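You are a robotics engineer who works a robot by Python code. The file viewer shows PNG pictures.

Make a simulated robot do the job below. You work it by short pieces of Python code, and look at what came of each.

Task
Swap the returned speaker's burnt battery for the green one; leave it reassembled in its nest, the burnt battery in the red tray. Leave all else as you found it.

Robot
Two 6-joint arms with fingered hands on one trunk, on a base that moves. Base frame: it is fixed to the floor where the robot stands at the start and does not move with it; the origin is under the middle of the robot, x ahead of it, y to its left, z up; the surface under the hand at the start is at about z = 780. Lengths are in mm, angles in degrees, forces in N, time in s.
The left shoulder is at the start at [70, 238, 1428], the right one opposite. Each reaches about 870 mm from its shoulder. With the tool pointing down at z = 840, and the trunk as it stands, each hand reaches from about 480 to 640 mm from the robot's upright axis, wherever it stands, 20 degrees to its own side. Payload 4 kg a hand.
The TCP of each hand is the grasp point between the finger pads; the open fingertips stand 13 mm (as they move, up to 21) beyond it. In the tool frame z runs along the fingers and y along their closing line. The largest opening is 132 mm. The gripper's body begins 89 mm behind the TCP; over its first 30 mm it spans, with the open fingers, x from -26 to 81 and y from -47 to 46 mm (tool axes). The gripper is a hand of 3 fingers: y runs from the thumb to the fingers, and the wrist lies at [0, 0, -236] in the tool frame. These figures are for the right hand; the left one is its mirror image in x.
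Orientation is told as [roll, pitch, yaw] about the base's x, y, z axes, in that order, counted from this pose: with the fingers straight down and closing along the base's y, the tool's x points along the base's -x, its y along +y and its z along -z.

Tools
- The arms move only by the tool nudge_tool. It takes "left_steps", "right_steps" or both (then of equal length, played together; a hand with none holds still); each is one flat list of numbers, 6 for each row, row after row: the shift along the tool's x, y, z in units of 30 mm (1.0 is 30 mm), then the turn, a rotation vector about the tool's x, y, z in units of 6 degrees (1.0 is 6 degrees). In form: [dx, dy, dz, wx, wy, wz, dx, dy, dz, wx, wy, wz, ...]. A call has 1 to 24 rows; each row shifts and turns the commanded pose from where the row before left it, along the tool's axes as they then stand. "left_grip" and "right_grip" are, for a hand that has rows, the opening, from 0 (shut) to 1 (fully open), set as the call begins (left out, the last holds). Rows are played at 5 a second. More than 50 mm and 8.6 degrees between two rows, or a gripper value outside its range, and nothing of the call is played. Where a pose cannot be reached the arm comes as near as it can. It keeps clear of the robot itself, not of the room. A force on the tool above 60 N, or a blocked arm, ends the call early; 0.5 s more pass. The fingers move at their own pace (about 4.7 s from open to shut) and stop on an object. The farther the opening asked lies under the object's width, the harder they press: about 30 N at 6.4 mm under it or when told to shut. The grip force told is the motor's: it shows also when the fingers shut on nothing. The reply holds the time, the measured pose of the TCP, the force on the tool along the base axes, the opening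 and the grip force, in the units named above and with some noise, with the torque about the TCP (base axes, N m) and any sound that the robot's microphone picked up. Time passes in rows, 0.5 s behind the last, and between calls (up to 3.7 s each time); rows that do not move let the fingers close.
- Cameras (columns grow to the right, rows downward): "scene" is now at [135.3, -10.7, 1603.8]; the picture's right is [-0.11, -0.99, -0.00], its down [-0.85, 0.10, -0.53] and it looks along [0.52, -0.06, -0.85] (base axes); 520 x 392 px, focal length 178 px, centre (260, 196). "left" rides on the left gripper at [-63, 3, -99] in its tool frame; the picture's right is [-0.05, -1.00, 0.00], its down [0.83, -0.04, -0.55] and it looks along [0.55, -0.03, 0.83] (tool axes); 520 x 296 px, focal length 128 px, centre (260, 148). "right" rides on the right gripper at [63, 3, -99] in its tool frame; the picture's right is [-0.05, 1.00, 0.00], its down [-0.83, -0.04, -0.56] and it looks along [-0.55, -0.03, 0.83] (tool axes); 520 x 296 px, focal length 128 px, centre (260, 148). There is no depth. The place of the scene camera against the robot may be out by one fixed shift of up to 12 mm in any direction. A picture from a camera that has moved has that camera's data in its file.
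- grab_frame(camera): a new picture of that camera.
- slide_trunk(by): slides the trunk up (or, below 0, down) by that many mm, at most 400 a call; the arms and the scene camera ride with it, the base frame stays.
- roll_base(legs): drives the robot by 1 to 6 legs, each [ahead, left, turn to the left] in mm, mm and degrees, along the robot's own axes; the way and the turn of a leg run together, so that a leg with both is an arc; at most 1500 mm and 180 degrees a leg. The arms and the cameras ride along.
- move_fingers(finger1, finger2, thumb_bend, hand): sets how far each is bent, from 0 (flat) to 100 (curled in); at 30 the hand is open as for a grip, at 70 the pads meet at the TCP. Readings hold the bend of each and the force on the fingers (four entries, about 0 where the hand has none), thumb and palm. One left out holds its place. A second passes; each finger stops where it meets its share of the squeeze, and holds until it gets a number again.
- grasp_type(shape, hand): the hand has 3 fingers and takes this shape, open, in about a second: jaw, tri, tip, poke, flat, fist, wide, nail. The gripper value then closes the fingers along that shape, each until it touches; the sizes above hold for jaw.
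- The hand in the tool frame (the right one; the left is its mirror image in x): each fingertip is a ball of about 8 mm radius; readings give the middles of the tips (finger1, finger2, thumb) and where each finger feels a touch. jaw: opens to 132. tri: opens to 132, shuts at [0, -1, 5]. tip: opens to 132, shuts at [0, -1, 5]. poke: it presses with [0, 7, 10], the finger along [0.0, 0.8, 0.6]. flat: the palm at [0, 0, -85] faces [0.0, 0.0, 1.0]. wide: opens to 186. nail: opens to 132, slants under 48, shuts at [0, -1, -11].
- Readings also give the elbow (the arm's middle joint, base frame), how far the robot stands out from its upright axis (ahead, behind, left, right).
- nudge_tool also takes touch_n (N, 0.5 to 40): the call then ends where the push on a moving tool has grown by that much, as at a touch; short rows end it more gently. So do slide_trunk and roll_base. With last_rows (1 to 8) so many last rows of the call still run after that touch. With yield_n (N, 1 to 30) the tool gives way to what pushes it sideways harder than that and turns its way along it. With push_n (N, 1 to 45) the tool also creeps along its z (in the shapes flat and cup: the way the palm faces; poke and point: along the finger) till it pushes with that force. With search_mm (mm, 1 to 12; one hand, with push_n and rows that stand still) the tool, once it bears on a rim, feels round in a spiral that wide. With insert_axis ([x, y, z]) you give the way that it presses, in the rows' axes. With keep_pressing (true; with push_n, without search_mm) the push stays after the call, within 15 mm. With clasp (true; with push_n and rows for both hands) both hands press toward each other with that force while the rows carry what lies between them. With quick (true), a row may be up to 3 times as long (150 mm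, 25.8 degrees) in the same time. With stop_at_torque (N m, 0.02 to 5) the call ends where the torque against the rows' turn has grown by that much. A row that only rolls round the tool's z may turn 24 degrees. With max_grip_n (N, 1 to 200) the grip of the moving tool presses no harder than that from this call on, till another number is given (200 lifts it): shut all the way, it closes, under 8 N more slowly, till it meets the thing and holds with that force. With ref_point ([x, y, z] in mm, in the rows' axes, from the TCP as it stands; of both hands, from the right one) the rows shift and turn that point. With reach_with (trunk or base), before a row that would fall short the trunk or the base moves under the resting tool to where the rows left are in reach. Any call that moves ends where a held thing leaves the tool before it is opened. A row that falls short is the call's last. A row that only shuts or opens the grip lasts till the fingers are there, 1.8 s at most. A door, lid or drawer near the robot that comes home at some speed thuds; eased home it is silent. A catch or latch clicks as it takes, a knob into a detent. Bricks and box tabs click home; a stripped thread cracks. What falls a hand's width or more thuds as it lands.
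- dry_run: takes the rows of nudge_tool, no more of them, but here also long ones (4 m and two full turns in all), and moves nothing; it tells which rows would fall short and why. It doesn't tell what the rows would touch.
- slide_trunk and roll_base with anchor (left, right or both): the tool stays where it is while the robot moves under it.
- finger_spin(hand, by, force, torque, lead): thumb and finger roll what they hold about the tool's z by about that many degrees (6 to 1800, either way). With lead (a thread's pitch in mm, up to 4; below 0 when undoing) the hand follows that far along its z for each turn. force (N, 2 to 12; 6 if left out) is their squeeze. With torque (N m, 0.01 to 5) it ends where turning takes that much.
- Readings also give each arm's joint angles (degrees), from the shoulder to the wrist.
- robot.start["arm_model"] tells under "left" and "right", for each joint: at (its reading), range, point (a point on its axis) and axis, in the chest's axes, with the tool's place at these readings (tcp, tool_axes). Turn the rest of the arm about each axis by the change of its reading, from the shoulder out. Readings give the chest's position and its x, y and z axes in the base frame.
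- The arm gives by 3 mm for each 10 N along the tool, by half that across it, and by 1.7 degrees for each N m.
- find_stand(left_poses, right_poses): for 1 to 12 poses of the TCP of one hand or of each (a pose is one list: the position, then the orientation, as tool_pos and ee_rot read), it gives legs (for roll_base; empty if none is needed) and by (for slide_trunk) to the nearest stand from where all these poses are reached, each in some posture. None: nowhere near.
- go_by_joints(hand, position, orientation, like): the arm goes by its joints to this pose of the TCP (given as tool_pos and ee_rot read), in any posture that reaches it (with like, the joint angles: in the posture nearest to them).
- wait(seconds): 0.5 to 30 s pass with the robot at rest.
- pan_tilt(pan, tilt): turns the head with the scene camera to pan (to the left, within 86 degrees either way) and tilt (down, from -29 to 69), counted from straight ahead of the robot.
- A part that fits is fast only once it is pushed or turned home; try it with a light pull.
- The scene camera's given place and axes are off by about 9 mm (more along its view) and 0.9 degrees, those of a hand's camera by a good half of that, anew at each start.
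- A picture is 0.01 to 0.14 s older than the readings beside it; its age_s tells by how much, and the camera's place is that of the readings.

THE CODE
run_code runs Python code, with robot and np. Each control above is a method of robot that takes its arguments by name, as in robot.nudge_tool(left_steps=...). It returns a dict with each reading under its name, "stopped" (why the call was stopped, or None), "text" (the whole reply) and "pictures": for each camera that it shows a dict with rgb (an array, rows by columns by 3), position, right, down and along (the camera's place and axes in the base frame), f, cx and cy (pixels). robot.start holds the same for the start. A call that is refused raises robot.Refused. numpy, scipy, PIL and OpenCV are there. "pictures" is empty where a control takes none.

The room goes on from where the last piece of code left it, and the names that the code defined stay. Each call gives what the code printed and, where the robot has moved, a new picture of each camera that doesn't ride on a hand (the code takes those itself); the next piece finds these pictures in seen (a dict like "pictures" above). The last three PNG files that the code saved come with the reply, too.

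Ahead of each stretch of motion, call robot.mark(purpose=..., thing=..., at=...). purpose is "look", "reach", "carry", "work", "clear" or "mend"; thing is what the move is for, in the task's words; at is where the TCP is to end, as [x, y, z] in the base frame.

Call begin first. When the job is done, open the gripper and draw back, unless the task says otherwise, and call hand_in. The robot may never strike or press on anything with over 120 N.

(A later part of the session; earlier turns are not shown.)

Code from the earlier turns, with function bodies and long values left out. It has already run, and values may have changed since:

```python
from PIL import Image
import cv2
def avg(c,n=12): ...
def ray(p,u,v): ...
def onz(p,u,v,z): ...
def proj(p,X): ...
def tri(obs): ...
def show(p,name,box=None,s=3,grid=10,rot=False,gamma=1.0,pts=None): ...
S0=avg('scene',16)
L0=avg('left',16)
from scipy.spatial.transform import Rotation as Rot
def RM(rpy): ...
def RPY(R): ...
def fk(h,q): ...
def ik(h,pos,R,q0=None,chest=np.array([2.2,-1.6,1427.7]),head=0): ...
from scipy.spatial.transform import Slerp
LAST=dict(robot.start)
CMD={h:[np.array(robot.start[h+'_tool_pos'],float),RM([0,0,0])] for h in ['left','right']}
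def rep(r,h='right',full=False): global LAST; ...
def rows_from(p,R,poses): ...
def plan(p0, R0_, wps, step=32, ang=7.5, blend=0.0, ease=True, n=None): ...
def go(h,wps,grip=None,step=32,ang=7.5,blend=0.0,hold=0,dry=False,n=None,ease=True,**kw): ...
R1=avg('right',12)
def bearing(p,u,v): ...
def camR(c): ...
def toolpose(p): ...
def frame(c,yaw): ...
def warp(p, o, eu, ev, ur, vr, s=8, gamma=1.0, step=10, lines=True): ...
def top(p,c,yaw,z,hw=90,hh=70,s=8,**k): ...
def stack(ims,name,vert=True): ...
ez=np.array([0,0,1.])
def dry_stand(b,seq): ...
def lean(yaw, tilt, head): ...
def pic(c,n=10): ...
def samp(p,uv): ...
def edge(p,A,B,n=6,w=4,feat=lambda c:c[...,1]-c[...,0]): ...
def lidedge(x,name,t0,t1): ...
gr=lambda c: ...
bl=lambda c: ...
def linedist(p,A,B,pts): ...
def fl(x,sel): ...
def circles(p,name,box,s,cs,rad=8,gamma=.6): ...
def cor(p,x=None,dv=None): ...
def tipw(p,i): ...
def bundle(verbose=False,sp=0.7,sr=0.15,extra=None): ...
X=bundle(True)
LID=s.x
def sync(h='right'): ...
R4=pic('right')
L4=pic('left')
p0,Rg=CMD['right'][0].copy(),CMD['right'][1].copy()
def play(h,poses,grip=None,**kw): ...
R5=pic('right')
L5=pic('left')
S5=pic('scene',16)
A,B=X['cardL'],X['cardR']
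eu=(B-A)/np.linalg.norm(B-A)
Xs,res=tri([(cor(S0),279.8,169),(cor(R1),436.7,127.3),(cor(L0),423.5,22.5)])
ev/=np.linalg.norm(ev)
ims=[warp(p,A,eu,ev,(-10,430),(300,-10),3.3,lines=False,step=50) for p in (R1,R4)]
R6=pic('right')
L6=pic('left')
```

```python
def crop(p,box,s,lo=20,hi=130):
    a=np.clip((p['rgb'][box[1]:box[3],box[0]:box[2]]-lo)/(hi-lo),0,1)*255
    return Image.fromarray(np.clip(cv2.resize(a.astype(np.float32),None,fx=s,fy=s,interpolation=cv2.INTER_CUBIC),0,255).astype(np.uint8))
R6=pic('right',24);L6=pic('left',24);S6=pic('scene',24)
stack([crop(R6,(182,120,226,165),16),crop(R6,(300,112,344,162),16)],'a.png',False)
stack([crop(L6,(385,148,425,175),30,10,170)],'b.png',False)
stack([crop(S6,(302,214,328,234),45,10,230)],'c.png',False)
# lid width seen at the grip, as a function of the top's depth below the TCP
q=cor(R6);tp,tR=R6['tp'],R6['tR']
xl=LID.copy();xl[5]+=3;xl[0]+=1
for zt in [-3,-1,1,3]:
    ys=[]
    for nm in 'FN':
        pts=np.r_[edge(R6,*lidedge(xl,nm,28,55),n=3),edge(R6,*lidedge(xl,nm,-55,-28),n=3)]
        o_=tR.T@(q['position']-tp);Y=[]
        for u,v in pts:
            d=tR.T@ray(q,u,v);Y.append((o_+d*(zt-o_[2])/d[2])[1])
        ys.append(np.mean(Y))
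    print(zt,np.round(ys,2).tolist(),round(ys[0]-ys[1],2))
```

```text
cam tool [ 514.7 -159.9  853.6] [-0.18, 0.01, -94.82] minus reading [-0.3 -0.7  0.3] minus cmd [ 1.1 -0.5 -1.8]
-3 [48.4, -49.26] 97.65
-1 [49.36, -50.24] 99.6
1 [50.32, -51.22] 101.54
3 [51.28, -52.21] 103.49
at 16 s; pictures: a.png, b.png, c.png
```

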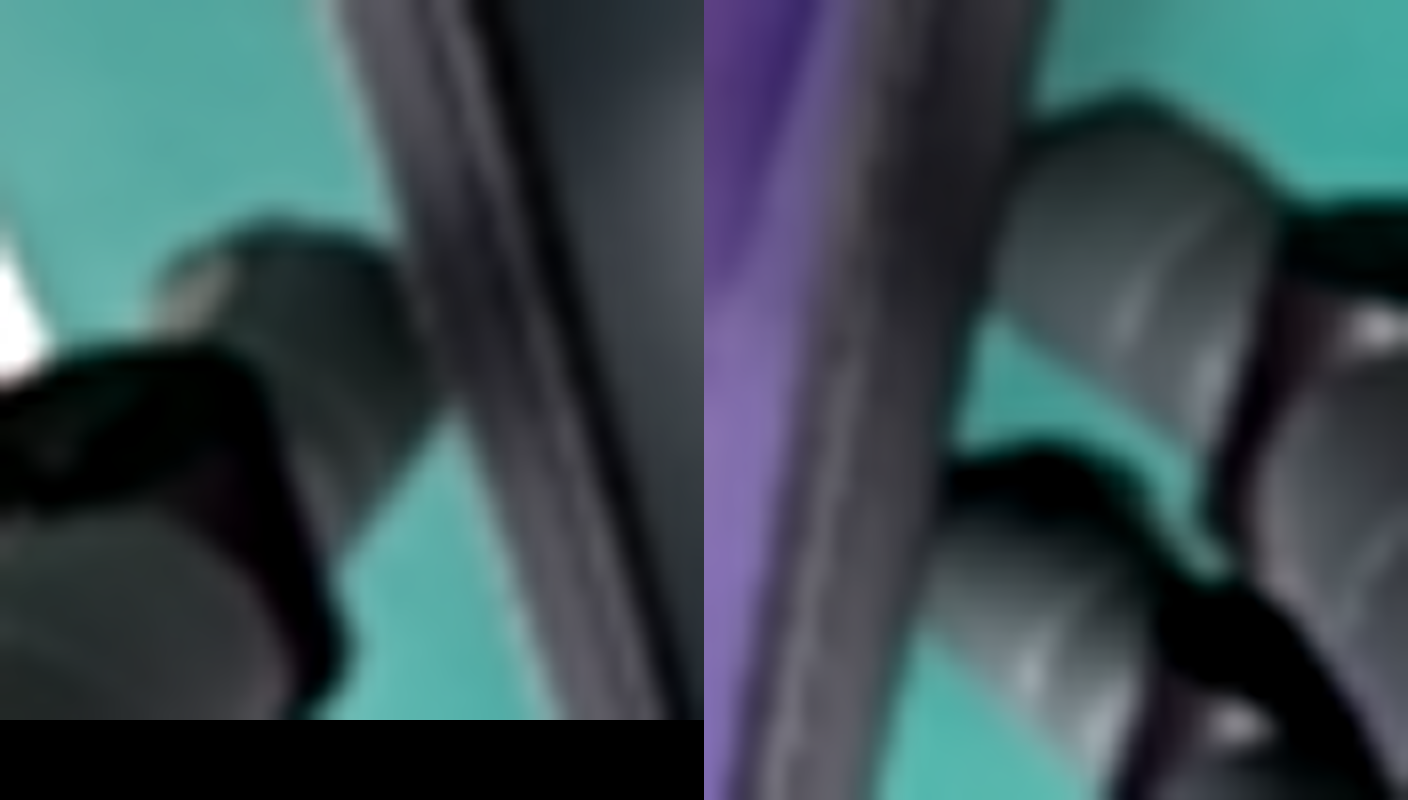

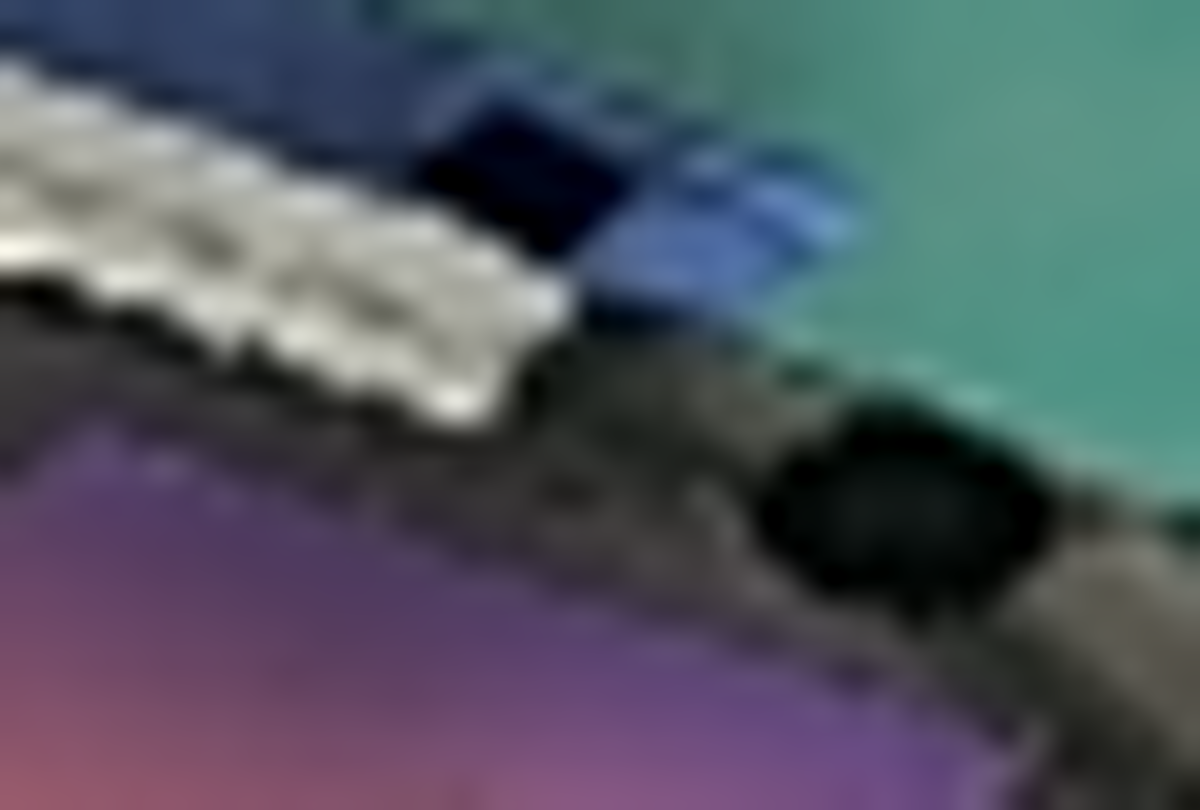

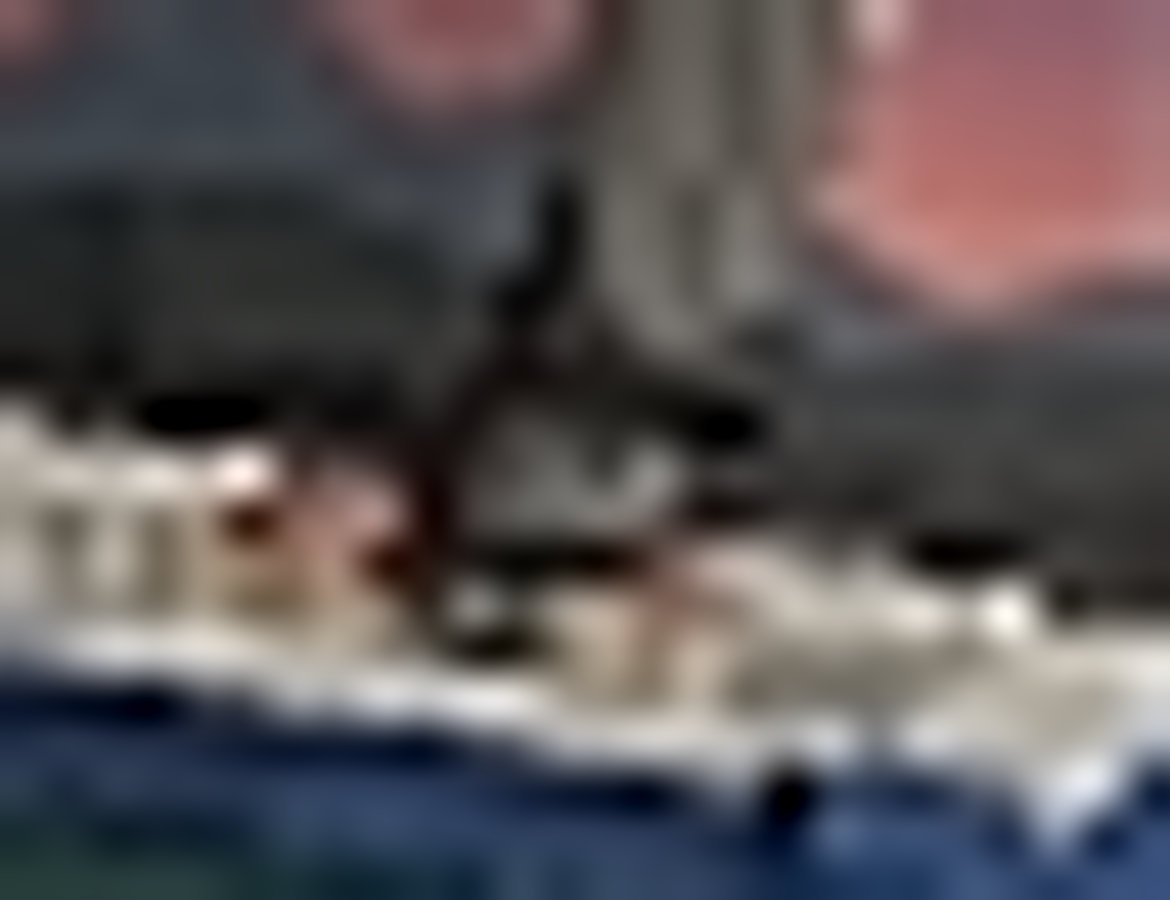

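```python
robot.mark(purpose='mend',thing="speaker's lid",at=[513.6,-159.4,854])
r=play('right',[(p0+[0,0,z],Rg) for z in [2,0.3]])
r=play('right',[(p0+[0,0,z],Rg) for z in [0.3,0.3,1.5,2.7]],grip=0.84)
r=play('right',[(p0+[0,0,z],Rg) for z in [2.7,2.7,2.7]],grip=0,max_grip_n=5)
R7=pic('right',16);L7=pic('left')
stack([crop(R7,(182,120,226,165),16),crop(R7,(300,112,344,162),16)],'a.png',False)
```

```text
t 16.2 stopped: None
   tool_pos=[514.1, -159.6, 851.7] | ee_rot=[0.0, 0.0, -94.8] | contact_force=[-0.3, 0.5, 0.5] | torque=[0.05, 0.05, -0.03] | finger_gap=104.6 | grip_force=4.1 | finger forces=[2.0, 2.1, 0.0, 0.0, 3.8, 0.1] | fingertips=[[12.0, 60.5, 5.0], [-10.7, 59.2, 5.3], [0.5, -61.6, 5.4]] | joint angles=[3.8, 7.0, 0.0, 96.4, 7.2, -100.0, 17.9]
   > right_touch: [[12.0, 53.8, 6.6], [-11.8, 52.5, 5.2], [0.4, -55.2, 3.4]]
   > right joints allow a turn about the tool's z of: [150.0, -190.0]
t 17.9 stopped: None
   tool_pos=[513.6, -158.6, 852.7] | ee_rot=[-0.1, 0.1, -94.9] | contact_force=[-0.1, 1.1, 0.7] | torque=[0.01, -0.02, 0.0] | finger_gap=109.5 | grip_force=0.0 | finger forces=[0.0, 0.0, 0.0, 0.0, 0.1, 0.1] | fingertips=[[11.8, 62.5, 5.7], [-12.3, 63.2, 4.3], [0.4, -64.3, 4.1]] | joint angles=[3.9, 7.0, 0.0, 96.8, 7.1, -100.4, 18.0]
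   > right joints allow a turn about the tool's z of: [150.0, -190.0]
t 19.1 stopped: None
   tool_pos=[513.6, -158.7, 852.6] | ee_rot=[-0.1, 0.1, -94.9] | contact_force=[-0.5, -0.1, -0.2] | torque=[-0.01, 0.0, 0.02] | finger_gap=104.6 | grip_force=5.0 | finger forces=[2.3, 2.3, 0.0, 0.0, 4.1, 0.0] | fingertips=[[11.9, 59.8, 4.3], [-11.6, 59.8, 5.0], [0.1, -62.7, 4.2]] | joint angles=[3.9, 7.0, 0.0, 96.8, 7.1, -100.4, 18.0]
   > left_mean force: [0.12, 0.09, 0.1]
   > right_mean force: [0.11, 0.3, 0.03]
   > right_touch: [[11.3, 53.5, 4.8], [-11.2, 54.4, 4.9], [-0.2, -54.6, 3.5]]
   > right joints allow a turn about the tool's z of: [150.0, -190.0]
cam tool [ 514.9 -159.8  853.7] [-0.23, 0.0, -94.82] minus reading [ 1.3 -1.1  1.1] minus cmd [ 1.3 -0.4 -0.4]
at 19 s; pictures: scene, a.png
```

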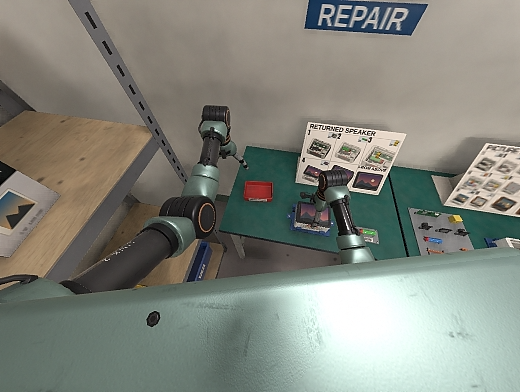

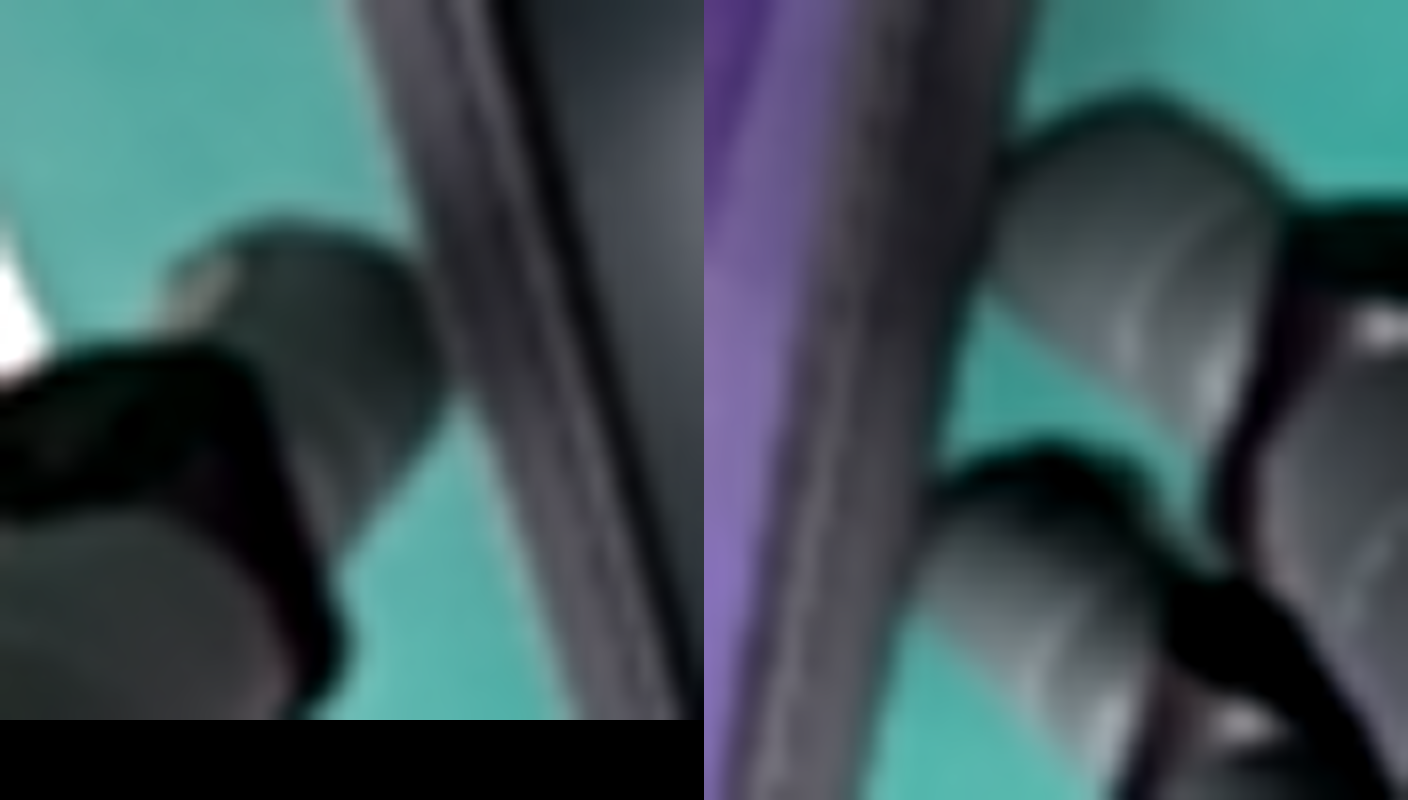

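```python
LIDGRIP=[R7['tp'].copy(),R7['tR'].copy(),CMD['right'][0].copy(),CMD['right'][1].copy()]
p1=CMD['right'][0].copy()
robot.mark(purpose='work',thing="speaker's lid",at=[513.6,-159.4,859])
r=play('right',[(p1+[0,0,z],Rg) for z in [1.5,3,4.5,4.5,4.5]])
R8=pic('right',16);L8=pic('left')
stack([crop(R8,(182,120,226,165),16),crop(R8,(300,112,344,162),16)],'a.png',False)
show(cor(L8),'c.png',(345,125,435,190),14,gamma=.7)
```

```text
t 20.2 stopped: None
   tool_pos=[514.5, -159.3, 857.9] | ee_rot=[-0.2, 0.1, -94.7] | contact_force=[-0.4, 0.7, -1.4] | torque=[0.0, 0.14, 0.01] | finger_gap=104.5 | grip_force=5.1 | finger forces=[1.6, 2.1, 0.0, 0.1, 3.2, 0.0] | fingertips=[[13.5, 59.2, 6.4], [-12.4, 59.4, 5.9], [0.1, -62.7, 4.2]] | joint angles=[4.0, 7.1, 0.0, 97.3, 7.4, -101.3, 18.1]
   > left_mean force: [0.11, 0.5, 0.05]
   > right_mean force: [-0.04, 0.5, -2.58]
   > right_touch: [[11.8, 51.2, 6.0], [-11.3, 51.6, 6.6], [-0.5, -55.7, 7.8]]
   > right joints allow a turn about the tool's z of: [150.0, -190.0]
cam tool [ 514.  -159.9  858.1] [-0.41, 0.03, -94.82] minus reading [-0.5 -0.6  0.2] minus cmd [ 0.4 -0.5 -0.5]
at 20 s; pictures: scene, a.png, c.png
```

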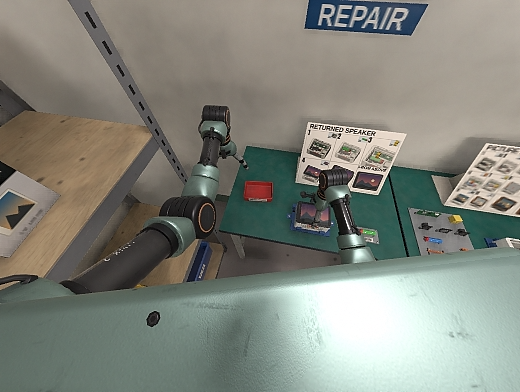

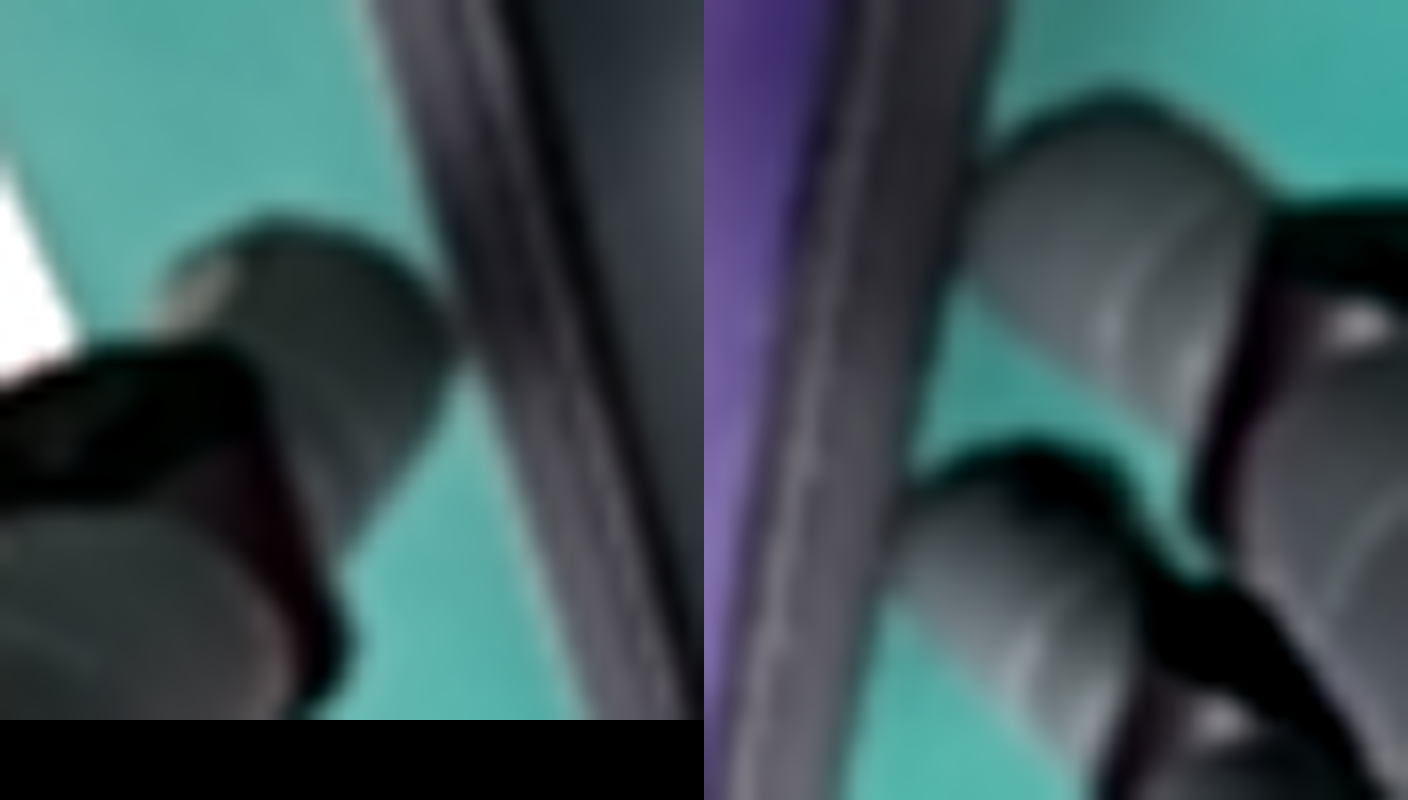

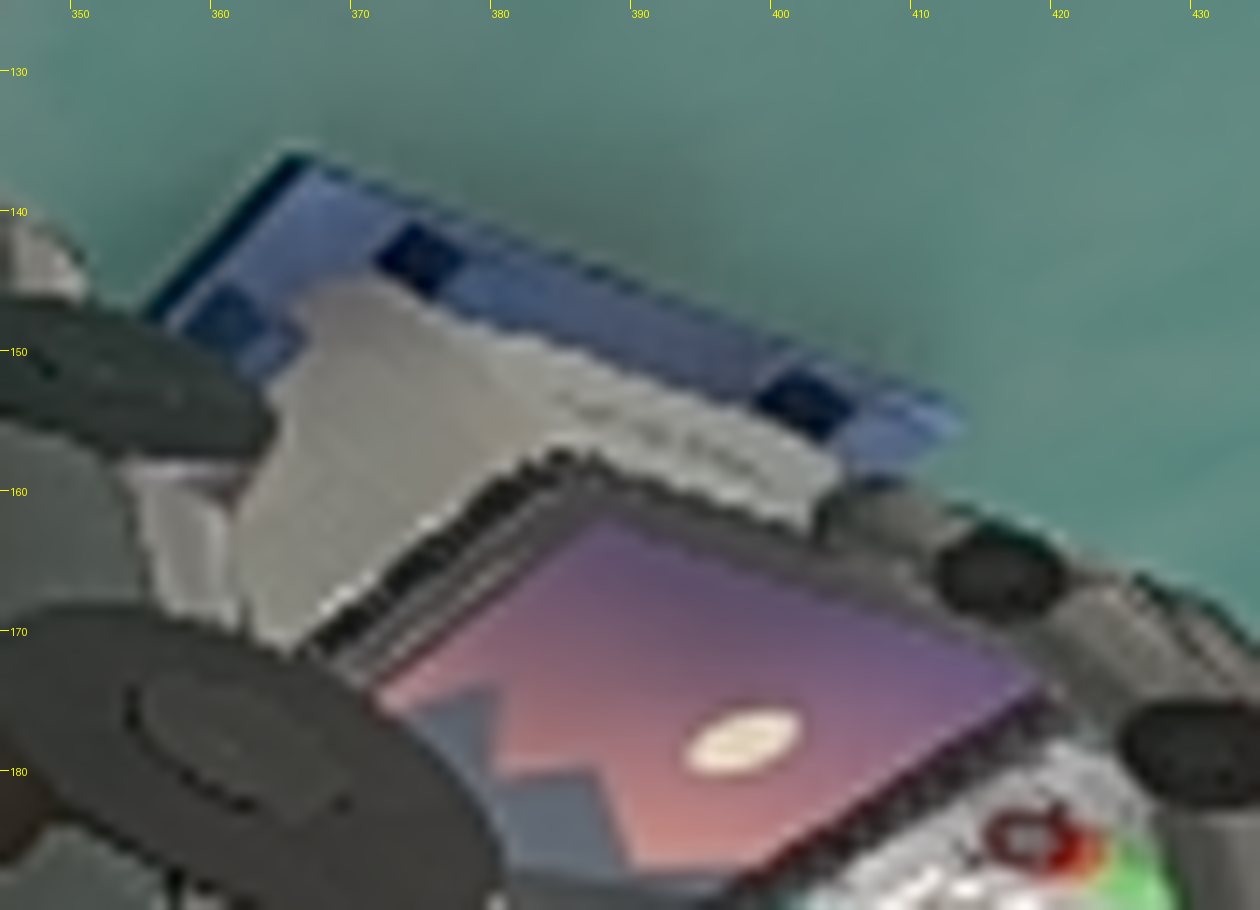

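```python
robot.mark(purpose='mend',thing="speaker in its nest",at=[513.6,-159.4,854])
r=play('right',[(p1+[0,0,z],Rg) for z in [2.5,1.0]])
r=play('right',[(p1+[0,0,z],Rg) for z in [1.0]],grip=0.95)
R9=pic('right');L9=pic('left')
def chestpose():
    return np.array(LAST['chest position']),np.array(LAST['chest axes']).T
cp,cR=chestpose()
qn=np.array(LAST['right_joint angles']);pf,Rf,_=fk('right',qn);print('fk',cp+cR@pf,LAST['right_tool_pos'])
dfk=np.array(LAST['right_tool_pos'])-(cp+cR@pf)
for q1,q4 in [(0,85),(10,75),(20,65),(30,55),(35,50),(40,45),(45,45),(50,40)]:
    best=None
    for q2 in range(-4,-24,-1):
        pf,Rf,_=fk('right',[q1,q2,0,q4,0,-85,10])
        t=robot.dry_run(right_steps=rows_from(*CMD['right'],[(cp+cR@pf+dfk,cR@Rf)]))['text']
        if 'fall short' in t: break
        best=q2
    print(q1,best)
```

```text
t 20.8 stopped: None
   tool_pos=[514.7, -158.9, 855.9] | ee_rot=[-0.3, 0.1, -94.7] | contact_force=[0.1, 0.3, 2.9] | torque=[0.01, 0.27, 0.02] | finger_gap=104.6 | grip_force=4.7 | finger forces=[2.3, 2.8, 0.0, 0.1, 5.3, 0.0] | fingertips=[[13.5, 59.2, 6.4], [-12.4, 59.4, 5.9], [0.1, -62.7, 4.2]] | joint angles=[4.2, 7.2, 0.0, 96.7, 7.5, -101.0, 18.0]
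   > right_touch: [[12.0, 53.1, 6.2], [-13.0, 53.2, 5.7], [0.0, -55.0, 7.0]]
   > right joints allow a turn about the tool's z of: [150.0, -190.0]
t 22.2 stopped: None
   tool_pos=[513.8, -159.4, 854.6] | ee_rot=[0.0, 0.2, -94.9] | contact_force=[-0.1, 0.6, 0.3] | torque=[-0.01, 0.0, -0.05] | finger_gap=125.3 | grip_force=0.1 | finger forces=[0.0, 0.1, 0.0, 0.0, 0.1, 0.1] | fingertips=[[12.3, 71.4, 4.9], [-11.1, 71.3, 3.5], [-0.1, -72.7, 4.0]] | joint angles=[3.9, 7.1, 0.0, 96.9, 7.2, -100.6, 18.0]
   > left_mean force: [-0.05, -0.07, -0.29]
   > right_mean force: [0.12, 0.33, 0.5]
   > right joints allow a turn about the tool's z of: [150.0, -190.0]
cam tool [ 515.1 -159.6  855.5] [-0.18, 0.01, -94.81] minus reading [ 1.3 -0.2  0.9] minus cmd [ 1.5 -0.2  0.4]
fk [ 512.7 -159.6  856.4] [513.8, -159.4, 854.6]
0 -10
10 -9
20 -10
30 -13
35 -14
40 -15
45 -16
50 -17
at 22 s; pictures: scene
```

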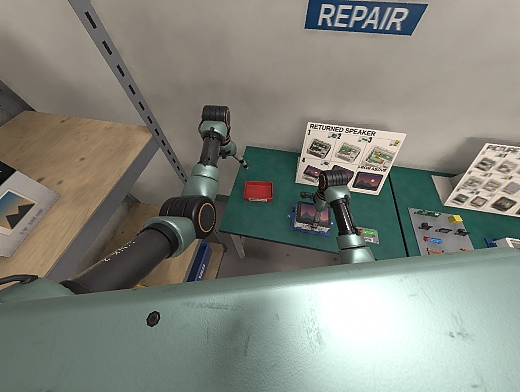

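```python
HC=np.array([513.5,-159.4]);HY=-4.7
o,ex,ey=frame(HC,HY)
def leftR(th,up):
    t=np.radians(th);z=-np.sin(t)*ey-np.cos(t)*ez;y=ex if up else -ex;return np.c_[np.cross(y,z),y,z]
def marg(q): return q[1]-np.interp(q[0],[0,10,20,30,40,50,70],[-10,-9,-10,-13,-15,-17,-20])
PL=o+47*ey+[0,0,822]
res=[]
import itertools,time
t0=time.time()
for hd,sx,sy,cz in itertools.product([12,0,-8],[440,490,540],[-100,-140,-180],[1300,1340,1378,1430]):
    Cz=Rot.from_euler('z',hd,degrees=True).as_matrix();ch=o-Cz@[sx,sy,0]+[0,0,cz]
    rr=[ik('right',p,RM([0,0,-95]),[20,0,0,70,0,-90,10],ch,hd) for p in [[513,-159,900],[497,-143,885],[497,-143,805]]]
    mr=min(marg(q) for q,e in rr);er=max(e for q,e in rr)
    if er>1 or mr<-1: continue
    for th,up in [(75,1),(60,1),(55,0),(65,0)]:
        best=None
        for q0 in [[25,-5,0,50,60,-90,90],[25,-5,0,50,-60,-90,-90],[25,-5,0,50,-60,-90,150],[25,-5,0,50,-60,-90,0]]:
            q,e=ik('left',PL,leftR(th,up),q0,ch,hd)
            if best is None or e<best[1]: best=(q,e)
            if e<.5: break
        q,e=best
        if e<1 and marg(q)>-2: print(hd,sx,sy,cz,'th',th,'up',up,'mr %.1f ml %.1f'%(mr,marg(q)),q,'rq7',round(rr[1][0][6]),ch[:2])
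print(time.time()-t0)
```

```text
0 540 -180 1300 th 60 up 1 mr -0.6 ml -0.5 [ 41.1 -15.7   0.   24.5  52.1 -70.  -15.2] rq7 5 [-26.5  20.6]
-8 540 -180 1300 th 75 up 1 mr -0.5 ml 1.0 [ 36.4 -13.3   0.   21.7  72.9 -67.4 -27.1] rq7 -3 [ 3.8 94. ]
-8 540 -180 1340 th 60 up 1 mr -0.2 ml -2.0 [ 34.4 -15.8   0.   27.9  53.6 -62.  -15.2] rq7 -2 [ 3.8 94. ]
7.521529197692871
at 22 s; pictures: none, as the robot has not moved
```

```python
def evalstand(hd,sx,sy,cz,th,up,yl=50,ry=-95,verbose=False):
    Cz=Rot.from_euler('z',hd,degrees=True).as_matrix();ch=o-Cz@[sx,sy,0]+[0,0,cz]
    rr=[ik('right',p,RM([0,0,-95]),[35,-10,0,50,-10,-90,10],ch,hd) for p in [[513,-159,885],[497,-140,885],[497,-140,805],[592,-362,795]]]
    best=None
    for q0 in ([[40,-12,0,30,60,-70,-20]] if up else [[40,-12,0,30,60,-70,160],[40,-12,0,30,-120,70,-20]]):
        q,e=ik('left',o+yl*ey+[0,0,822],leftR(th,up),q0,ch,hd)
        if best is None or e<best[1]: best=(q,e)
        if e<.5: break
    if verbose:
        for q,e in rr+[best]: print('   ',q,round(e,1),round(marg(q),1))
    return min(marg(q) for q,e in rr),max(e for q,e in rr),marg(best[0]),best[1],best[0],ch,rr[3][0][3]
out=[]
for hd,sx,sy,cz in itertools.product([6,0,-6],[530,550,570],[-165,-185,-205],[1200,1240,1280,1320]):
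    for th,up in [(75,1),(60,0)]:
        mr,er,ml,el,q,ch,qe=evalstand(hd,sx,sy,cz,th,up)
        if er<1 and el<1: out.append((min(mr,ml),hd,sx,sy,cz,th,up,mr,ml,q,ch,qe))
for up in (1,0):
  for x in sorted([x for x in out if x[6]==up],key=lambda x:-x[0])[:8]: print(x[1:7],'%.1f %.1f'%x[7:9],x[9],x[10],round(x[11]))
```

```text
(0, 550, -185, 1280, 60, 0) 0.7 -0.8 [ 41.6 -16.1   0.   27.7  50.9 -71.9 168. ] [ -36.5   25.6 1280. ] 26
(0, 530, -185, 1320, 60, 0) -1.2 0.7 [ 46.2 -15.5   0.   10.8  56.4 -64.6 157.1] [ -16.5   25.6 1320. ] 26
(0, 550, -165, 1280, 60, 0) -2.3 0.3 [ 38.9 -14.5   0.   33.1  50.9 -75.1 169.2] [ -36.5    5.6 1280. ] 31
(0, 530, -165, 1320, 60, 0) -4.3 0.8 [ 39.  -14.    0.   25.   53.1 -70.4 162.3] [ -16.5    5.6 1320. ] 32
at 22 s; pictures: none, as the robot has not moved
```

```python
from scipy.optimize import minimize
RP=[[513,-159,878],[505,-137,868],[505,-137,805],[577,-340,797]]
def evalstand(hd,sx,sy,cz,th,up,yl=54,verbose=False):
    Cz=Rot.from_euler('z',hd,degrees=True).as_matrix();ch=o-Cz@[sx,sy,0]+[0,0,cz]
    rr=[ik('right',p,RM([0,0,-95]),[35,-10,0,50,-10,-90,10],ch,hd) for p in RP]
    rr.append(ik('left',o+yl*ey+[0,0,823],leftR(th,up),[40,-12,0,30,60,-70,-20 if up else 160],ch,hd))
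    if verbose:
        print(ch)
        for q,e in rr: print('   ',q,round(e,1),round(marg(q),1))
    return min(min(marg(q),(q[3]-14)/2) for q,e in rr)-max(e for q,e in rr)
for hd in [8,0]:
  for th,up in [(72,1),(60,0)]:
    s=minimize(lambda x:-evalstand(hd,*x,th,up),[530,-185,1280],method='Nelder-Mead',options=dict(initial_simplex=[[530,-185,1280],[560,-185,1230],[530,-165,1280],[530,-185,1230]],maxfev=110))
    print(hd,th,up,s.x,-s.fun);evalstand(hd,*s.x,th,up,verbose=True)
```

```text
8 72 1 [ 440.  -210.1 1328.7] -1.4118362459484912
[  48.5  -12.6 1328.7]
    [   7.4   -5.8    0.   105.8   -6.2 -113.2   11.3] 0.0 3.4
    [   5.9  -10.7    0.   105.1  -11.4 -110.9   10.1] 0.0 -1.3
    [   3.9   -9.     0.    96.    -9.1 -100.    12.1] 0.0 0.6
    [ 13.1  22.8   0.   78.   22.3 -92.2   8.4] 0.0 32.2
    [ 39.2 -16.2   0.   11.2  63.9 -73.5 -34.6] 0.0 -1.3
8 60 0 [ 501.5 -200.  1302.9] -0.7085378425235166
[ -10.9  -31.1 1302.9]
    [  19.3   -6.5    0.    94.6   -6.7 -114.    12.5] 0.0 3.4
    [  17.9  -10.5    0.    94.   -10.7 -112.    12.2] 0.0 -0.7
    [  15.6   -9.2    0.    85.7   -9.  -101.5   13.7] 0.0 0.4
    [ 25.8  18.6   0.   66.3  16.7 -93.3   5.6] 0.0 30.3
    [ 46.9 -17.1   0.   12.7  52.2 -71.3 157.5] 0.0 -0.7
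0 72 1 [ 521.  -200.9 1287.2] 0.6921343626019706
[  -7.5   41.5 1287.2]
    [  23.5   -6.     0.    91.3   -6.  -115.     4.9] 0.0 5.1
    [  21.6   -9.8    0.    91.8   -9.9 -113.5    4.7] 0.0 0.7
    [  19.    -8.7    0.    84.    -8.4 -103.2    6. ] 0.0 1.2
    [ 36.3  15.8   0.   53.4  12.7 -90.9  -4.3] 0.0 30.1
    [ 42.6 -14.8   0.   15.4  67.2 -71.  -26.7] 0.0 0.7
0 60 0 [ 585.4 -175.  1239.9] 2.7330671648661267
[ -71.9   15.6 1239.9]
    [  38.1   -8.4    0.    76.3   -7.2 -114.6    7.2] 0.0 6.2
    [  36.2  -11.5    0.    77.   -10.  -113.6    7.8] 0.0 2.7
    [  33.2  -10.6    0.    70.4   -9.1 -104.     8.7] 0.0 3.0
    [ 55.   11.3   0.   30.2   6.5 -85.9  -4.8] 0.0 29.0
    [ 50.9 -14.4   0.   19.6  53.8 -72.9 168.4] 0.0 2.7
at 22 s; pictures: none, as the robot has not moved
```

```python
def evalstand(hd,sx,sy,cz,th,up,yl=54,verbose=False):
    Cz=Rot.from_euler('z',hd,degrees=True).as_matrix();ch=o-Cz@[sx,sy,0]+[0,0,cz]
    rr=[ik('right',p,RM([0,0,-94.7]),[35,-10,0,50,-10,-90,10],ch,hd) for p in RP]
    rr.append(ik('left',o+yl*ey+[0,0,823],leftR(th,up),[40,-12,0,30,60,-70,-20 if up else 160],ch,hd))
    if verbose:
        print(ch)
        for q,e in rr: print('   ',q,round(e,1),round(marg(q),1))
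    return min([min(marg(q),(q[3]-14)/2,q[5]+115+.5) for q,e in rr]+[rr[1][0][6]-7,rr[2][0][6]-7])-max(e for q,e in rr)
for th in [72,66,78]:
    s=minimize(lambda x:-evalstand(*x,th,1),[2,585,-175,1240],method='Nelder-Mead',options=dict(initial_simplex=[[2,575,-175,1230],[4,575,-175,1230],[2,605,-175,1190],[2,575,-160,1230],[2,575,-175,1200]],maxfev=220))
    print(th,s.x,-s.fun);evalstand(*s.x,th,1,verbose=True)
```

```text
72 [  -2.8  600.5 -141.2 1214.9] -0.10580551449888996
[ -79.3   11.4 1214.9]
    [  43.1  -12.3    0.    71.4   -9.8 -115.     6.2] 0.0 3.3
    [  41.   -15.3    0.    72.4  -12.5 -114.     6.9] 0.0 -0.1
    [  37.7  -14.3    0.    66.4  -11.6 -104.9    7.7] 0.0 0.2
    [ 66.1   7.4   0.   14.1   3.1 -80.5  -5.5] 0.0 26.8
    [ 51.2  -9.2   0.   16.3  69.5 -76.5 -18.9] 0.0 7.9
66 [  -1.4  602.4 -148.2 1217.9] 0.9518577262247138
[ -85.     3.8 1217.9]
    [  43.1  -11.3    0.    71.    -9.  -114.5    7.3] 0.0 4.3
    [  41.2  -14.3    0.    71.8  -11.6 -113.6    8.1] 0.0 1.0
    [  38.   -13.4    0.    65.7  -10.8 -104.4    8.9] 0.0 1.2
    [ 64.8   8.3   0.   15.9   3.6 -81.1  -4.8] 0.0 27.5
    [ 53.3 -10.7   0.   15.9  62.6 -75.3 -15.7] 0.0 6.8
78 [  -2.9  556.6 -151.1 1256.9] -3.3472599458564956
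[ -34.8   19.6 1256.9]
    [  31.9  -12.7    0.    82.6  -11.8 -114.8    3.6] 0.0 0.7
    [  29.9  -16.1    0.    83.1  -15.1 -113.4    3.9] 0.0 -3.1
    [  27.   -14.6    0.    76.1  -13.3 -103.7    5.4] 0.0 -2.5
    [ 46.2   9.3   0.   43.7   6.4 -90.4  -4.9] 0.0 25.5
    [ 46.8  -9.5   0.   10.8  76.7 -76.  -30. ] 0.2 6.9
at 22 s; pictures: none, as the robot has not moved
```

```python
for a in [(0.5,590,-165,1222,70),(0,585,-165,1230,70),(0,595,-160,1222,68),(0.5,585,-165,1228,68)]:
    print(a);evalstand(*a,1,verbose=True)
hd,sx,sy,cz,th=0,590,-162,1222,69
ch=o-np.array([sx,sy,0])+[0,0,cz]
q=np.array(LAST['left_joint angles']);pl,Rl,_=fk('left',q);pl=pl+ch
RL=leftR(th,1);PL=o+54*ey+[0,0,823]
ps=plan(pl,Rl,[(PL-75*RL[:,2],RL),(PL,RL)],blend=1.5)
for p,R in ps:
    q,e=ik('left',p,R,q,ch,hd);zmin=min((p+R@[x,y,z])[2] for x in(-28,28) for y in (-84,84) for z in (13,))
    print(p,q,round(e,1),round(marg(q),1),round(zmin))
```

```text
(0.5, 590, -165, 1222, 70)
[ -77.9    0.4 1222. ]
    [  40.3   -9.7    0.    74.8   -8.2 -115.     8. ] 5.9 5.4
    [  38.4  -12.8    0.    76.3  -11.  -115.     8.5] 0.9 1.9
    [  35.   -11.9    0.    70.4  -10.1 -105.9    9.3] 0.0 2.1
    [ 54.5  10.6   0.   34.6   6.2 -89.7  -3.5] 0.0 28.3
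    [ 54.2 -11.6   0.   10.8  66.7 -74.8 -20.8] 6.8 6.0
(0, 585, -165, 1230, 70)
[ -71.5    5.6 1230. ]
    [  38.8   -9.8    0.    76.2   -8.4 -115.     7.3] 3.8 4.9
    [  36.8  -13.     0.    77.4  -11.3 -114.7    7.8] 0.0 1.4
    [  33.6  -12.     0.    71.2  -10.3 -105.3    8.7] 0.0 1.7
    [ 53.3  10.6   0.   35.3   6.3 -89.2  -3.9] 0.0 28.1
    [ 53.3 -11.6   0.   10.8  67.  -74.2 -21.6] 5.0 5.9
(0, 595, -160, 1222, 68)
[ -81.5    0.6 1222. ]
    [  41.3  -10.1    0.    73.5   -8.3 -115.     7.9] 2.0 5.1
    [  39.3  -13.2    0.    74.6  -11.1 -114.4    8.5] 0.0 1.7
    [  36.1  -12.3    0.    68.5  -10.2 -105.1    9.4] 0.0 1.9
    [ 57.2   9.8   0.   29.5   5.3 -87.3  -3.9] 0.0 27.9
    [ 54.9 -11.4   0.   10.8  65.  -74.3 -19.6] 5.1 6.3
(0.5, 585, -165, 1228, 68)
[ -72.9    0.5 1228. ]
    [  38.9   -9.8    0.    76.1   -8.5 -115.     7.8] 5.1 4.9
    [  37.   -13.     0.    77.5  -11.3 -115.     8.3] 0.0 1.4
    [  33.7  -12.1    0.    71.4  -10.3 -105.6    9.2] 0.0 1.7
    [ 52.6  10.7   0.   36.9   6.5 -90.2  -3.3] 0.0 28.1
    [ 54.1 -11.9   0.   10.8  64.7 -74.2 -20.3] 3.0 5.7
[534.3  73.5 831.5] [  42.9  -18.5    0.    59.7  -12.3 -101.8   97.2] 0.0 -2.9 815
[533.6  66.2 832.7] [  39.5  -18.5    0.    65.5   -9.6 -100.6   91.1] 0.0 -3.6 810
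[532.9  59.  833.9] [ 36.6 -18.1   0.   70.1  -6.1 -99.1  85.2] 0.0 -3.8 805
[532.2  51.7 835.2] [ 34.2 -17.5   0.   73.7  -1.8 -97.5  79.6] 0.0 -3.6 801
[531.5  44.5 836.4] [ 32.2 -16.6   0.   76.3   3.2 -95.8  74. ] 0.0 -3.1 798
[530.8  37.2 837.6] [ 30.7 -15.4   0.   78.    8.7 -94.1  68.5] 0.0 -2.2 795
[530.1  30.  838.8] [ 29.5 -14.    0.   78.7  14.6 -92.3  62.9] 0.0 -1.2 793
[529.4  22.7 840. ] [ 28.8 -12.6   0.   78.5  20.8 -90.5  57. ] 0.0 0.1 792
[528.6  15.4 841.3] [ 28.5 -11.1   0.   77.4  27.1 -88.8  50.8] 0.0 1.5 793
[527.9   8.2 842.5] [ 28.6  -9.7   0.   75.3  33.5 -87.3  44.1] 0.0 2.9 794
[527.2   0.9 843.7] [ 29.3  -8.5   0.   72.2  39.7 -86.1  37. ] 0.0 4.3 796
[526.5  -6.3 844.9] [ 30.6  -7.4   0.   68.1  45.6 -85.3  29.3] 0.0 5.7 798
[525.8 -13.6 846.1] [ 32.5  -6.6   0.   62.9  51.3 -85.1  21. ] 0.0 6.9 802
[525.1 -20.9 847.4] [ 35.2  -6.    0.   56.3  56.4 -85.3  12.2] 0.0 8.0 807
[524.3 -29.6 847.7] [ 39.   -5.8   0.   47.5  60.9 -85.7   2.4] 0.0 9.0 812
[523.  -44.1 844.8] [ 45.2  -6.3   0.   33.3  64.8 -85.2  -9.8] 0.0 9.8 814
[521.3 -64.5 838.5] [ 47.2  -8.1   0.   28.1  64.5 -82.5 -12.4] 0.0 8.4 808
[519.1 -91.3 828.5] [ 53.4 -10.3   0.   13.9  65.7 -76.9 -18.9] 0.0 7.3 798
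[ 517.9 -105.6  823. ] [ 54.4 -11.5   0.   10.8  66.  -74.6 -20.3] 3.3 6.2 792
at 22 s; pictures: none, as the robot has not moved
```

```python
def leftR(th,dl=7):
    t=np.radians(th);z=-np.sin(t)*ey-np.cos(t)*ez;y=ex;return Rot.from_euler('z',dl,degrees=True).as_matrix()@np.c_[np.cross(y,z),y,z]
ch=np.array([-76.5,0.6,1230]);RL=leftR(70);PL=o+50*ey+[0,0,825.5]
q,e=ik('left',PL,RL,[40,-12,0,30,60,-70,-20],ch,0);print(q,e,marg(q))
for p in RP:
    q,e=ik('right',p,RM([0,0,-94.7]),[35,-10,0,50,-10,-90,10],ch,0);print(q,round(e,1),round(marg(q),1))
robot.mark(purpose='reach',thing="speaker's housing",at=[float(v) for v in PL])
r=go('right',[([513.3,-161,869],Rg)],step=10)
r=robot.roll_base(legs=[[-107,-5,-12.3]],anchor='right');rep(r);print(r['robot x, y, heading'],r['chest position'],r['left_tool_pos'])
```

```text
[ 40.2 -12.3   0.   34.9  63.2 -73.6  -9.2] 2.64469700690749e-13 2.7279764941394795
[  39.7  -10.2    0.    74.9   -8.6 -115.     7.7] 0.0 4.7
[  37.9  -13.3    0.    75.6  -11.4 -113.9    8.3] 0.0 1.2
[  34.7  -12.4    0.    69.2  -10.4 -104.5    9.2] 0.0 1.6
[ 55.2   9.9   0.   31.8   5.7 -87.6  -3.7] 0.0 27.7
t 22.9 stopped: None
   tool_pos=[512.6, -160.4, 868.1] | ee_rot=[0.0, 0.2, -94.9] | contact_force=[-0.1, 0.0, -0.6] | torque=[-0.02, -0.04, 0.02] | finger_gap=125.4 | grip_force=0.1 | finger forces=[0.0, 0.0, 0.0, 0.0, 0.1, 0.1] | fingertips=[[12.3, 71.4, 4.9], [-11.1, 71.3, 3.5], [-0.1, -72.7, 4.0]] | joint angles=[3.9, 7.5, 0.0, 99.4, 7.7, -103.1, 18.4]
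   > right joints allow a turn about the tool's z of: [150.0, -190.0]
t 26.1 stopped: None
   tool_pos=[512.0, -159.3, 868.3] | ee_rot=[0.1, 0.1, -94.6] | contact_force=[0.2, -1.1, 0.5] | torque=[-0.03, -0.01, 0.01] | finger_gap=125.4 | grip_force=0.1 | finger forces=[0.0, 0.0, 0.0, 0.0, 0.1, 0.0] | fingertips=[[12.3, 71.4, 4.9], [-11.1, 71.3, 3.5], [-0.1, -72.7, 4.0]] | joint angles=[34.8, -8.4, 0.0, 55.3, -6.9, -90.2, 9.5]
[-82.4, 0.3, 0.1] [-78.5, -0.2, 1377.6] [534.0, 75.3, 983.3]
at 26 s; pictures: scene
```

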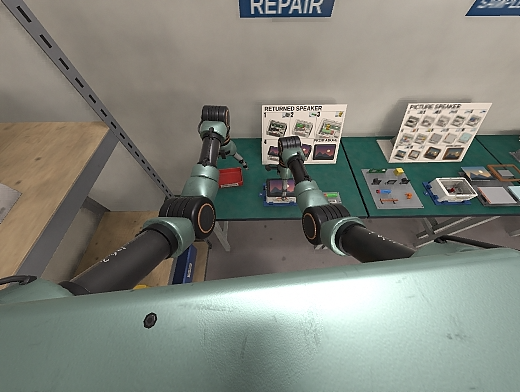

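```python
sync('left');CMD['left'][1]=RM(LAST['left_ee_rot'])
DZ=-146
pre=PL-68*RL[:,2]
def safe(h,wps,**kw):
    k2={k:v for k,v in kw.items() if k in('step','ang','blend','n','ease')}
    t=go(h,wps,dry=True,**k2)['text']
    assert 'every row is in reach' in t
    return go(h,wps,**kw)
pl,Rl=CMD['left']
Rm=Slerp([0,1],Rot.from_matrix([Rl,RL]))(0.35).as_matrix()
r=safe('left',[(pl+[0,-12,6],Rm),(pre-[0,0,DZ],RL)],blend=2,ang=8.2)
r=robot.slide_trunk(by=DZ,anchor='right');rep(r);print(r['chest position'],r['left_tool_pos'])
sync('left');sync('right')
L10=pic('left');R10=pic('right');S10=pic('scene')
corners=[o+a*52.5*ex+b*72.7*ey+[0,0,z] for a in(-1,1) for b in (1,) for z in (850.3,844,788)]
show(cor(L10),'a.png',(100,0,420,220),5,pts=corners)
show(cor(R10),'b.png',(100,0,420,220),4)
```

```text
sync [534.3  76.8 984.9] [0.12, 0.19, -0.03]
15 rows left hand would fall short: row 1, 2, 3, 4, 5, 6, 7, 8, 9, 10, 11, 12, 13, 14, 15 (row 1: the arm would meet the robot's body; short by 1.0 mm and 3.0 degrees; another posture of the arm reaches the last pose; with reach_with the robot looks for a place from which the rows are in reach)
left fingertips at the last pose, as now bent (base frame): [[588.0, -53.0, 1004.0], [588.0, -45.0, 981.0], [439.0, -54.0, 993.0]]
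Traceback (most recent call last):
  File "code32", line 12, in <module>
    r=safe('left',[(pl+[0,-12,6],Rm),(pre-[0,0,DZ],RL)],blend=2,ang=8.2)
  File "code32", line 8, in safe
    assert 'every row is in reach' in t
           ^^^^^^^^^^^^^^^^^^^^^^^^^^^^
AssertionError
at 26 s; pictures: scene
```

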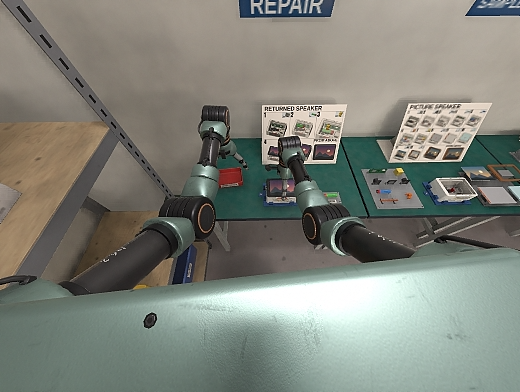

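```python
cp,cR=chestpose()
qa=np.array(LAST['left_joint angles']);qb,e=ik('left',pre-[0,0,DZ],RL,[40,-12,0,30,60,-70,-20],cp,0.1);print(qa,qb,e)
def jpath(h,qa,qb,pend,Rend,n,lead=None):
    cp,cR=chestpose();w=np.ones(n);w[0]=w[-1]=.5;ts=np.cumsum(w)/w.sum()
    def F(q): p,R,_=fk(h,q);return cp+cR@p,Rot.from_matrix(cR@R).as_matrix()
    pa,Ra=F(qa);pb,Rb=F(qb);da,db=CMD[h][0]-pa,pend-pb
    ra,rb=Rot.from_matrix(CMD[h][1]@Ra.T).as_rotvec(),Rot.from_matrix(Rend@Rb.T).as_rotvec();out=[]
    for t in ts:
        q=qa+(qb-qa)*t
        if lead: q=lead(q,t)
        p,R=F(q);out.append((p+da*(1-t)+db*t,Rot.from_rotvec(ra*(1-t)+rb*t).as_matrix()@R))
    return out
def dry(h,poses):
    rows=rows_from(*CMD[h],poses);a=np.array(rows).reshape(-1,6)
    t=robot.dry_run(**{h+'_steps':rows})['text'];print(len(poses),'rows; max',round(np.linalg.norm(a[:,:3],axis=1).max()*30,1),'mm',round(np.linalg.norm(a[:,3:],axis=1).max()*6,1),'deg;',t);return 'every row is in reach' in t
PS=jpath('left',qa,qb,pre-[0,0,DZ],RL,16)
for p,R in PS: print(p,RPY(R))
dry('left',PS)
```

```text
[  44.6  -18.4    0.    56.6  -13.4 -102.3  100.2] [ 35.1  -6.6   0.   49.   65.  -82.   -3. ] 1.2716685074529732e-11
[532.8  70.3 980. ] [-2.3  0.3 -3.7]
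[529.6  57.4 971.5] [ -7.   -0.2 -11. ]
[526.2  44.6 964.5] [-11.6  -1.9 -17.9]
[522.8  32.1 959.2] [-15.8  -4.7 -24.4]
[519.5  20.  955.5] [-19.6  -8.4 -30.3]
[516.4   8.6 953.4] [-22.7 -12.9 -35.6]
[513.6  -2.1 952.9] [-25.3 -18.1 -40.4]
[511.2 -12.  953.8] [-27.1 -23.8 -44.7]
[509.4 -20.8 956. ] [-28.2 -29.9 -48.7]
[508.2 -28.5 959.5] [-28.5 -36.3 -52.4]
[507.7 -35.  964.1] [-27.8 -42.9 -56.1]
[507.9 -40.1 969.7] [-25.9 -49.5 -60.2]
[509.  -43.7 976.1] [-22.4 -55.9 -65.1]
[510.8 -45.7 983.2] [-16.5 -62.1 -71.6]
[513.4 -46.2 990.8] [ -6.9 -67.6 -81.1]
[515.  -45.7 994.8] [ -0.  -70.  -87.7]
16 rows; max 15.9 mm 8.7 deg; every row is in reach
left fingertips at the last pose, as now bent (base frame): [[588.0, -53.0, 1004.0], [588.0, -45.0, 981.0], [439.0, -54.0, 993.0]]
at 26 s; pictures: scene
```

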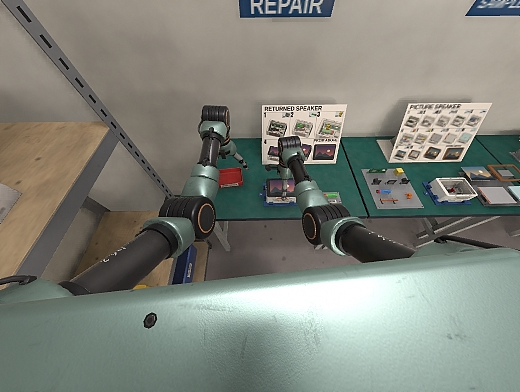

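```python
PS=jpath('left',qa,qb,pre-[0,0,DZ],RL,17)
assert dry('left',PS)
r=play('left',PS)
r=robot.slide_trunk(by=DZ,anchor='right');rep(r);print(r['chest position'],r['left_tool_pos'])
sync('left');sync('right')
L10=pic('left');R10=pic('right');S10=pic('scene')
corners=[o+a*52.5*ex+b*72.7*ey+[0,0,z] for a in(-1,1) for b in (1,) for z in (850.3,844,788)]
show(cor(L10),'a.png',(100,0,420,220),5,pts=corners)
show(cor(R10),'b.png',(100,0,420,220),4)
```

```text
17 rows; max 14.9 mm 8.2 deg; every row is in reach
left fingertips at the last pose, as now bent (base frame): [[588.0, -53.0, 1004.0], [588.0, -45.0, 981.0], [439.0, -54.0, 993.0]]
t 30.7 stopped: None
   tool_pos=[513.3, -48.0, 993.2] | ee_rot=[-0.7, -70.2, -86.8] | contact_force=[0.0, -0.4, 0.8] | torque=[-0.02, -0.02, 0.01] | finger_gap=131.9 | grip_force=0.1 | finger forces=[0.0, 0.0, 0.0, 0.0, 0.1, 0.0] | fingertips=[[-11.5, 73.6, 5.5], [12.2, 73.9, 5.3], [-0.2, -74.5, 3.4]] | joint angles=[33.8, -6.9, 0.0, 51.6, 64.8, -82.4, -1.8]
   > left joints allow a turn about the tool's z of: [170.0, -170.0]
t 33.4 stopped: None
   tool_pos=[512.8, -159.5, 870.0] | ee_rot=[0.1, 0.1, -94.6] | contact_force=[-0.3, 0.1, -0.2] | torque=[0.0, 0.01, 0.01] | finger_gap=125.4 | grip_force=0.2 | finger forces=[0.0, 0.0, 0.0, 0.0, 0.1, 0.1] | fingertips=[[12.3, 71.4, 4.9], [-11.1, 71.3, 3.5], [-0.1, -72.7, 4.0]] | joint angles=[38.7, -10.3, 0.0, 75.5, -8.8, -114.1, 7.6]
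[-77.6, -0.9, 1233.4] [514.1, -46.9, 849.4]
sync [514.9 -47.1 850.6] [-0.39, -70.17, -87.11]
sync [ 512.  -159.   871.6] [-0.12, -0.1, -94.67]
cam tool [ 512.  -159.   871.6] [-0.12, -0.1, -94.67] minus reading [-0.8  0.5  1.6] minus cmd [0. 0. 0.]
at 33 s; pictures: scene, a.png, b.png
```

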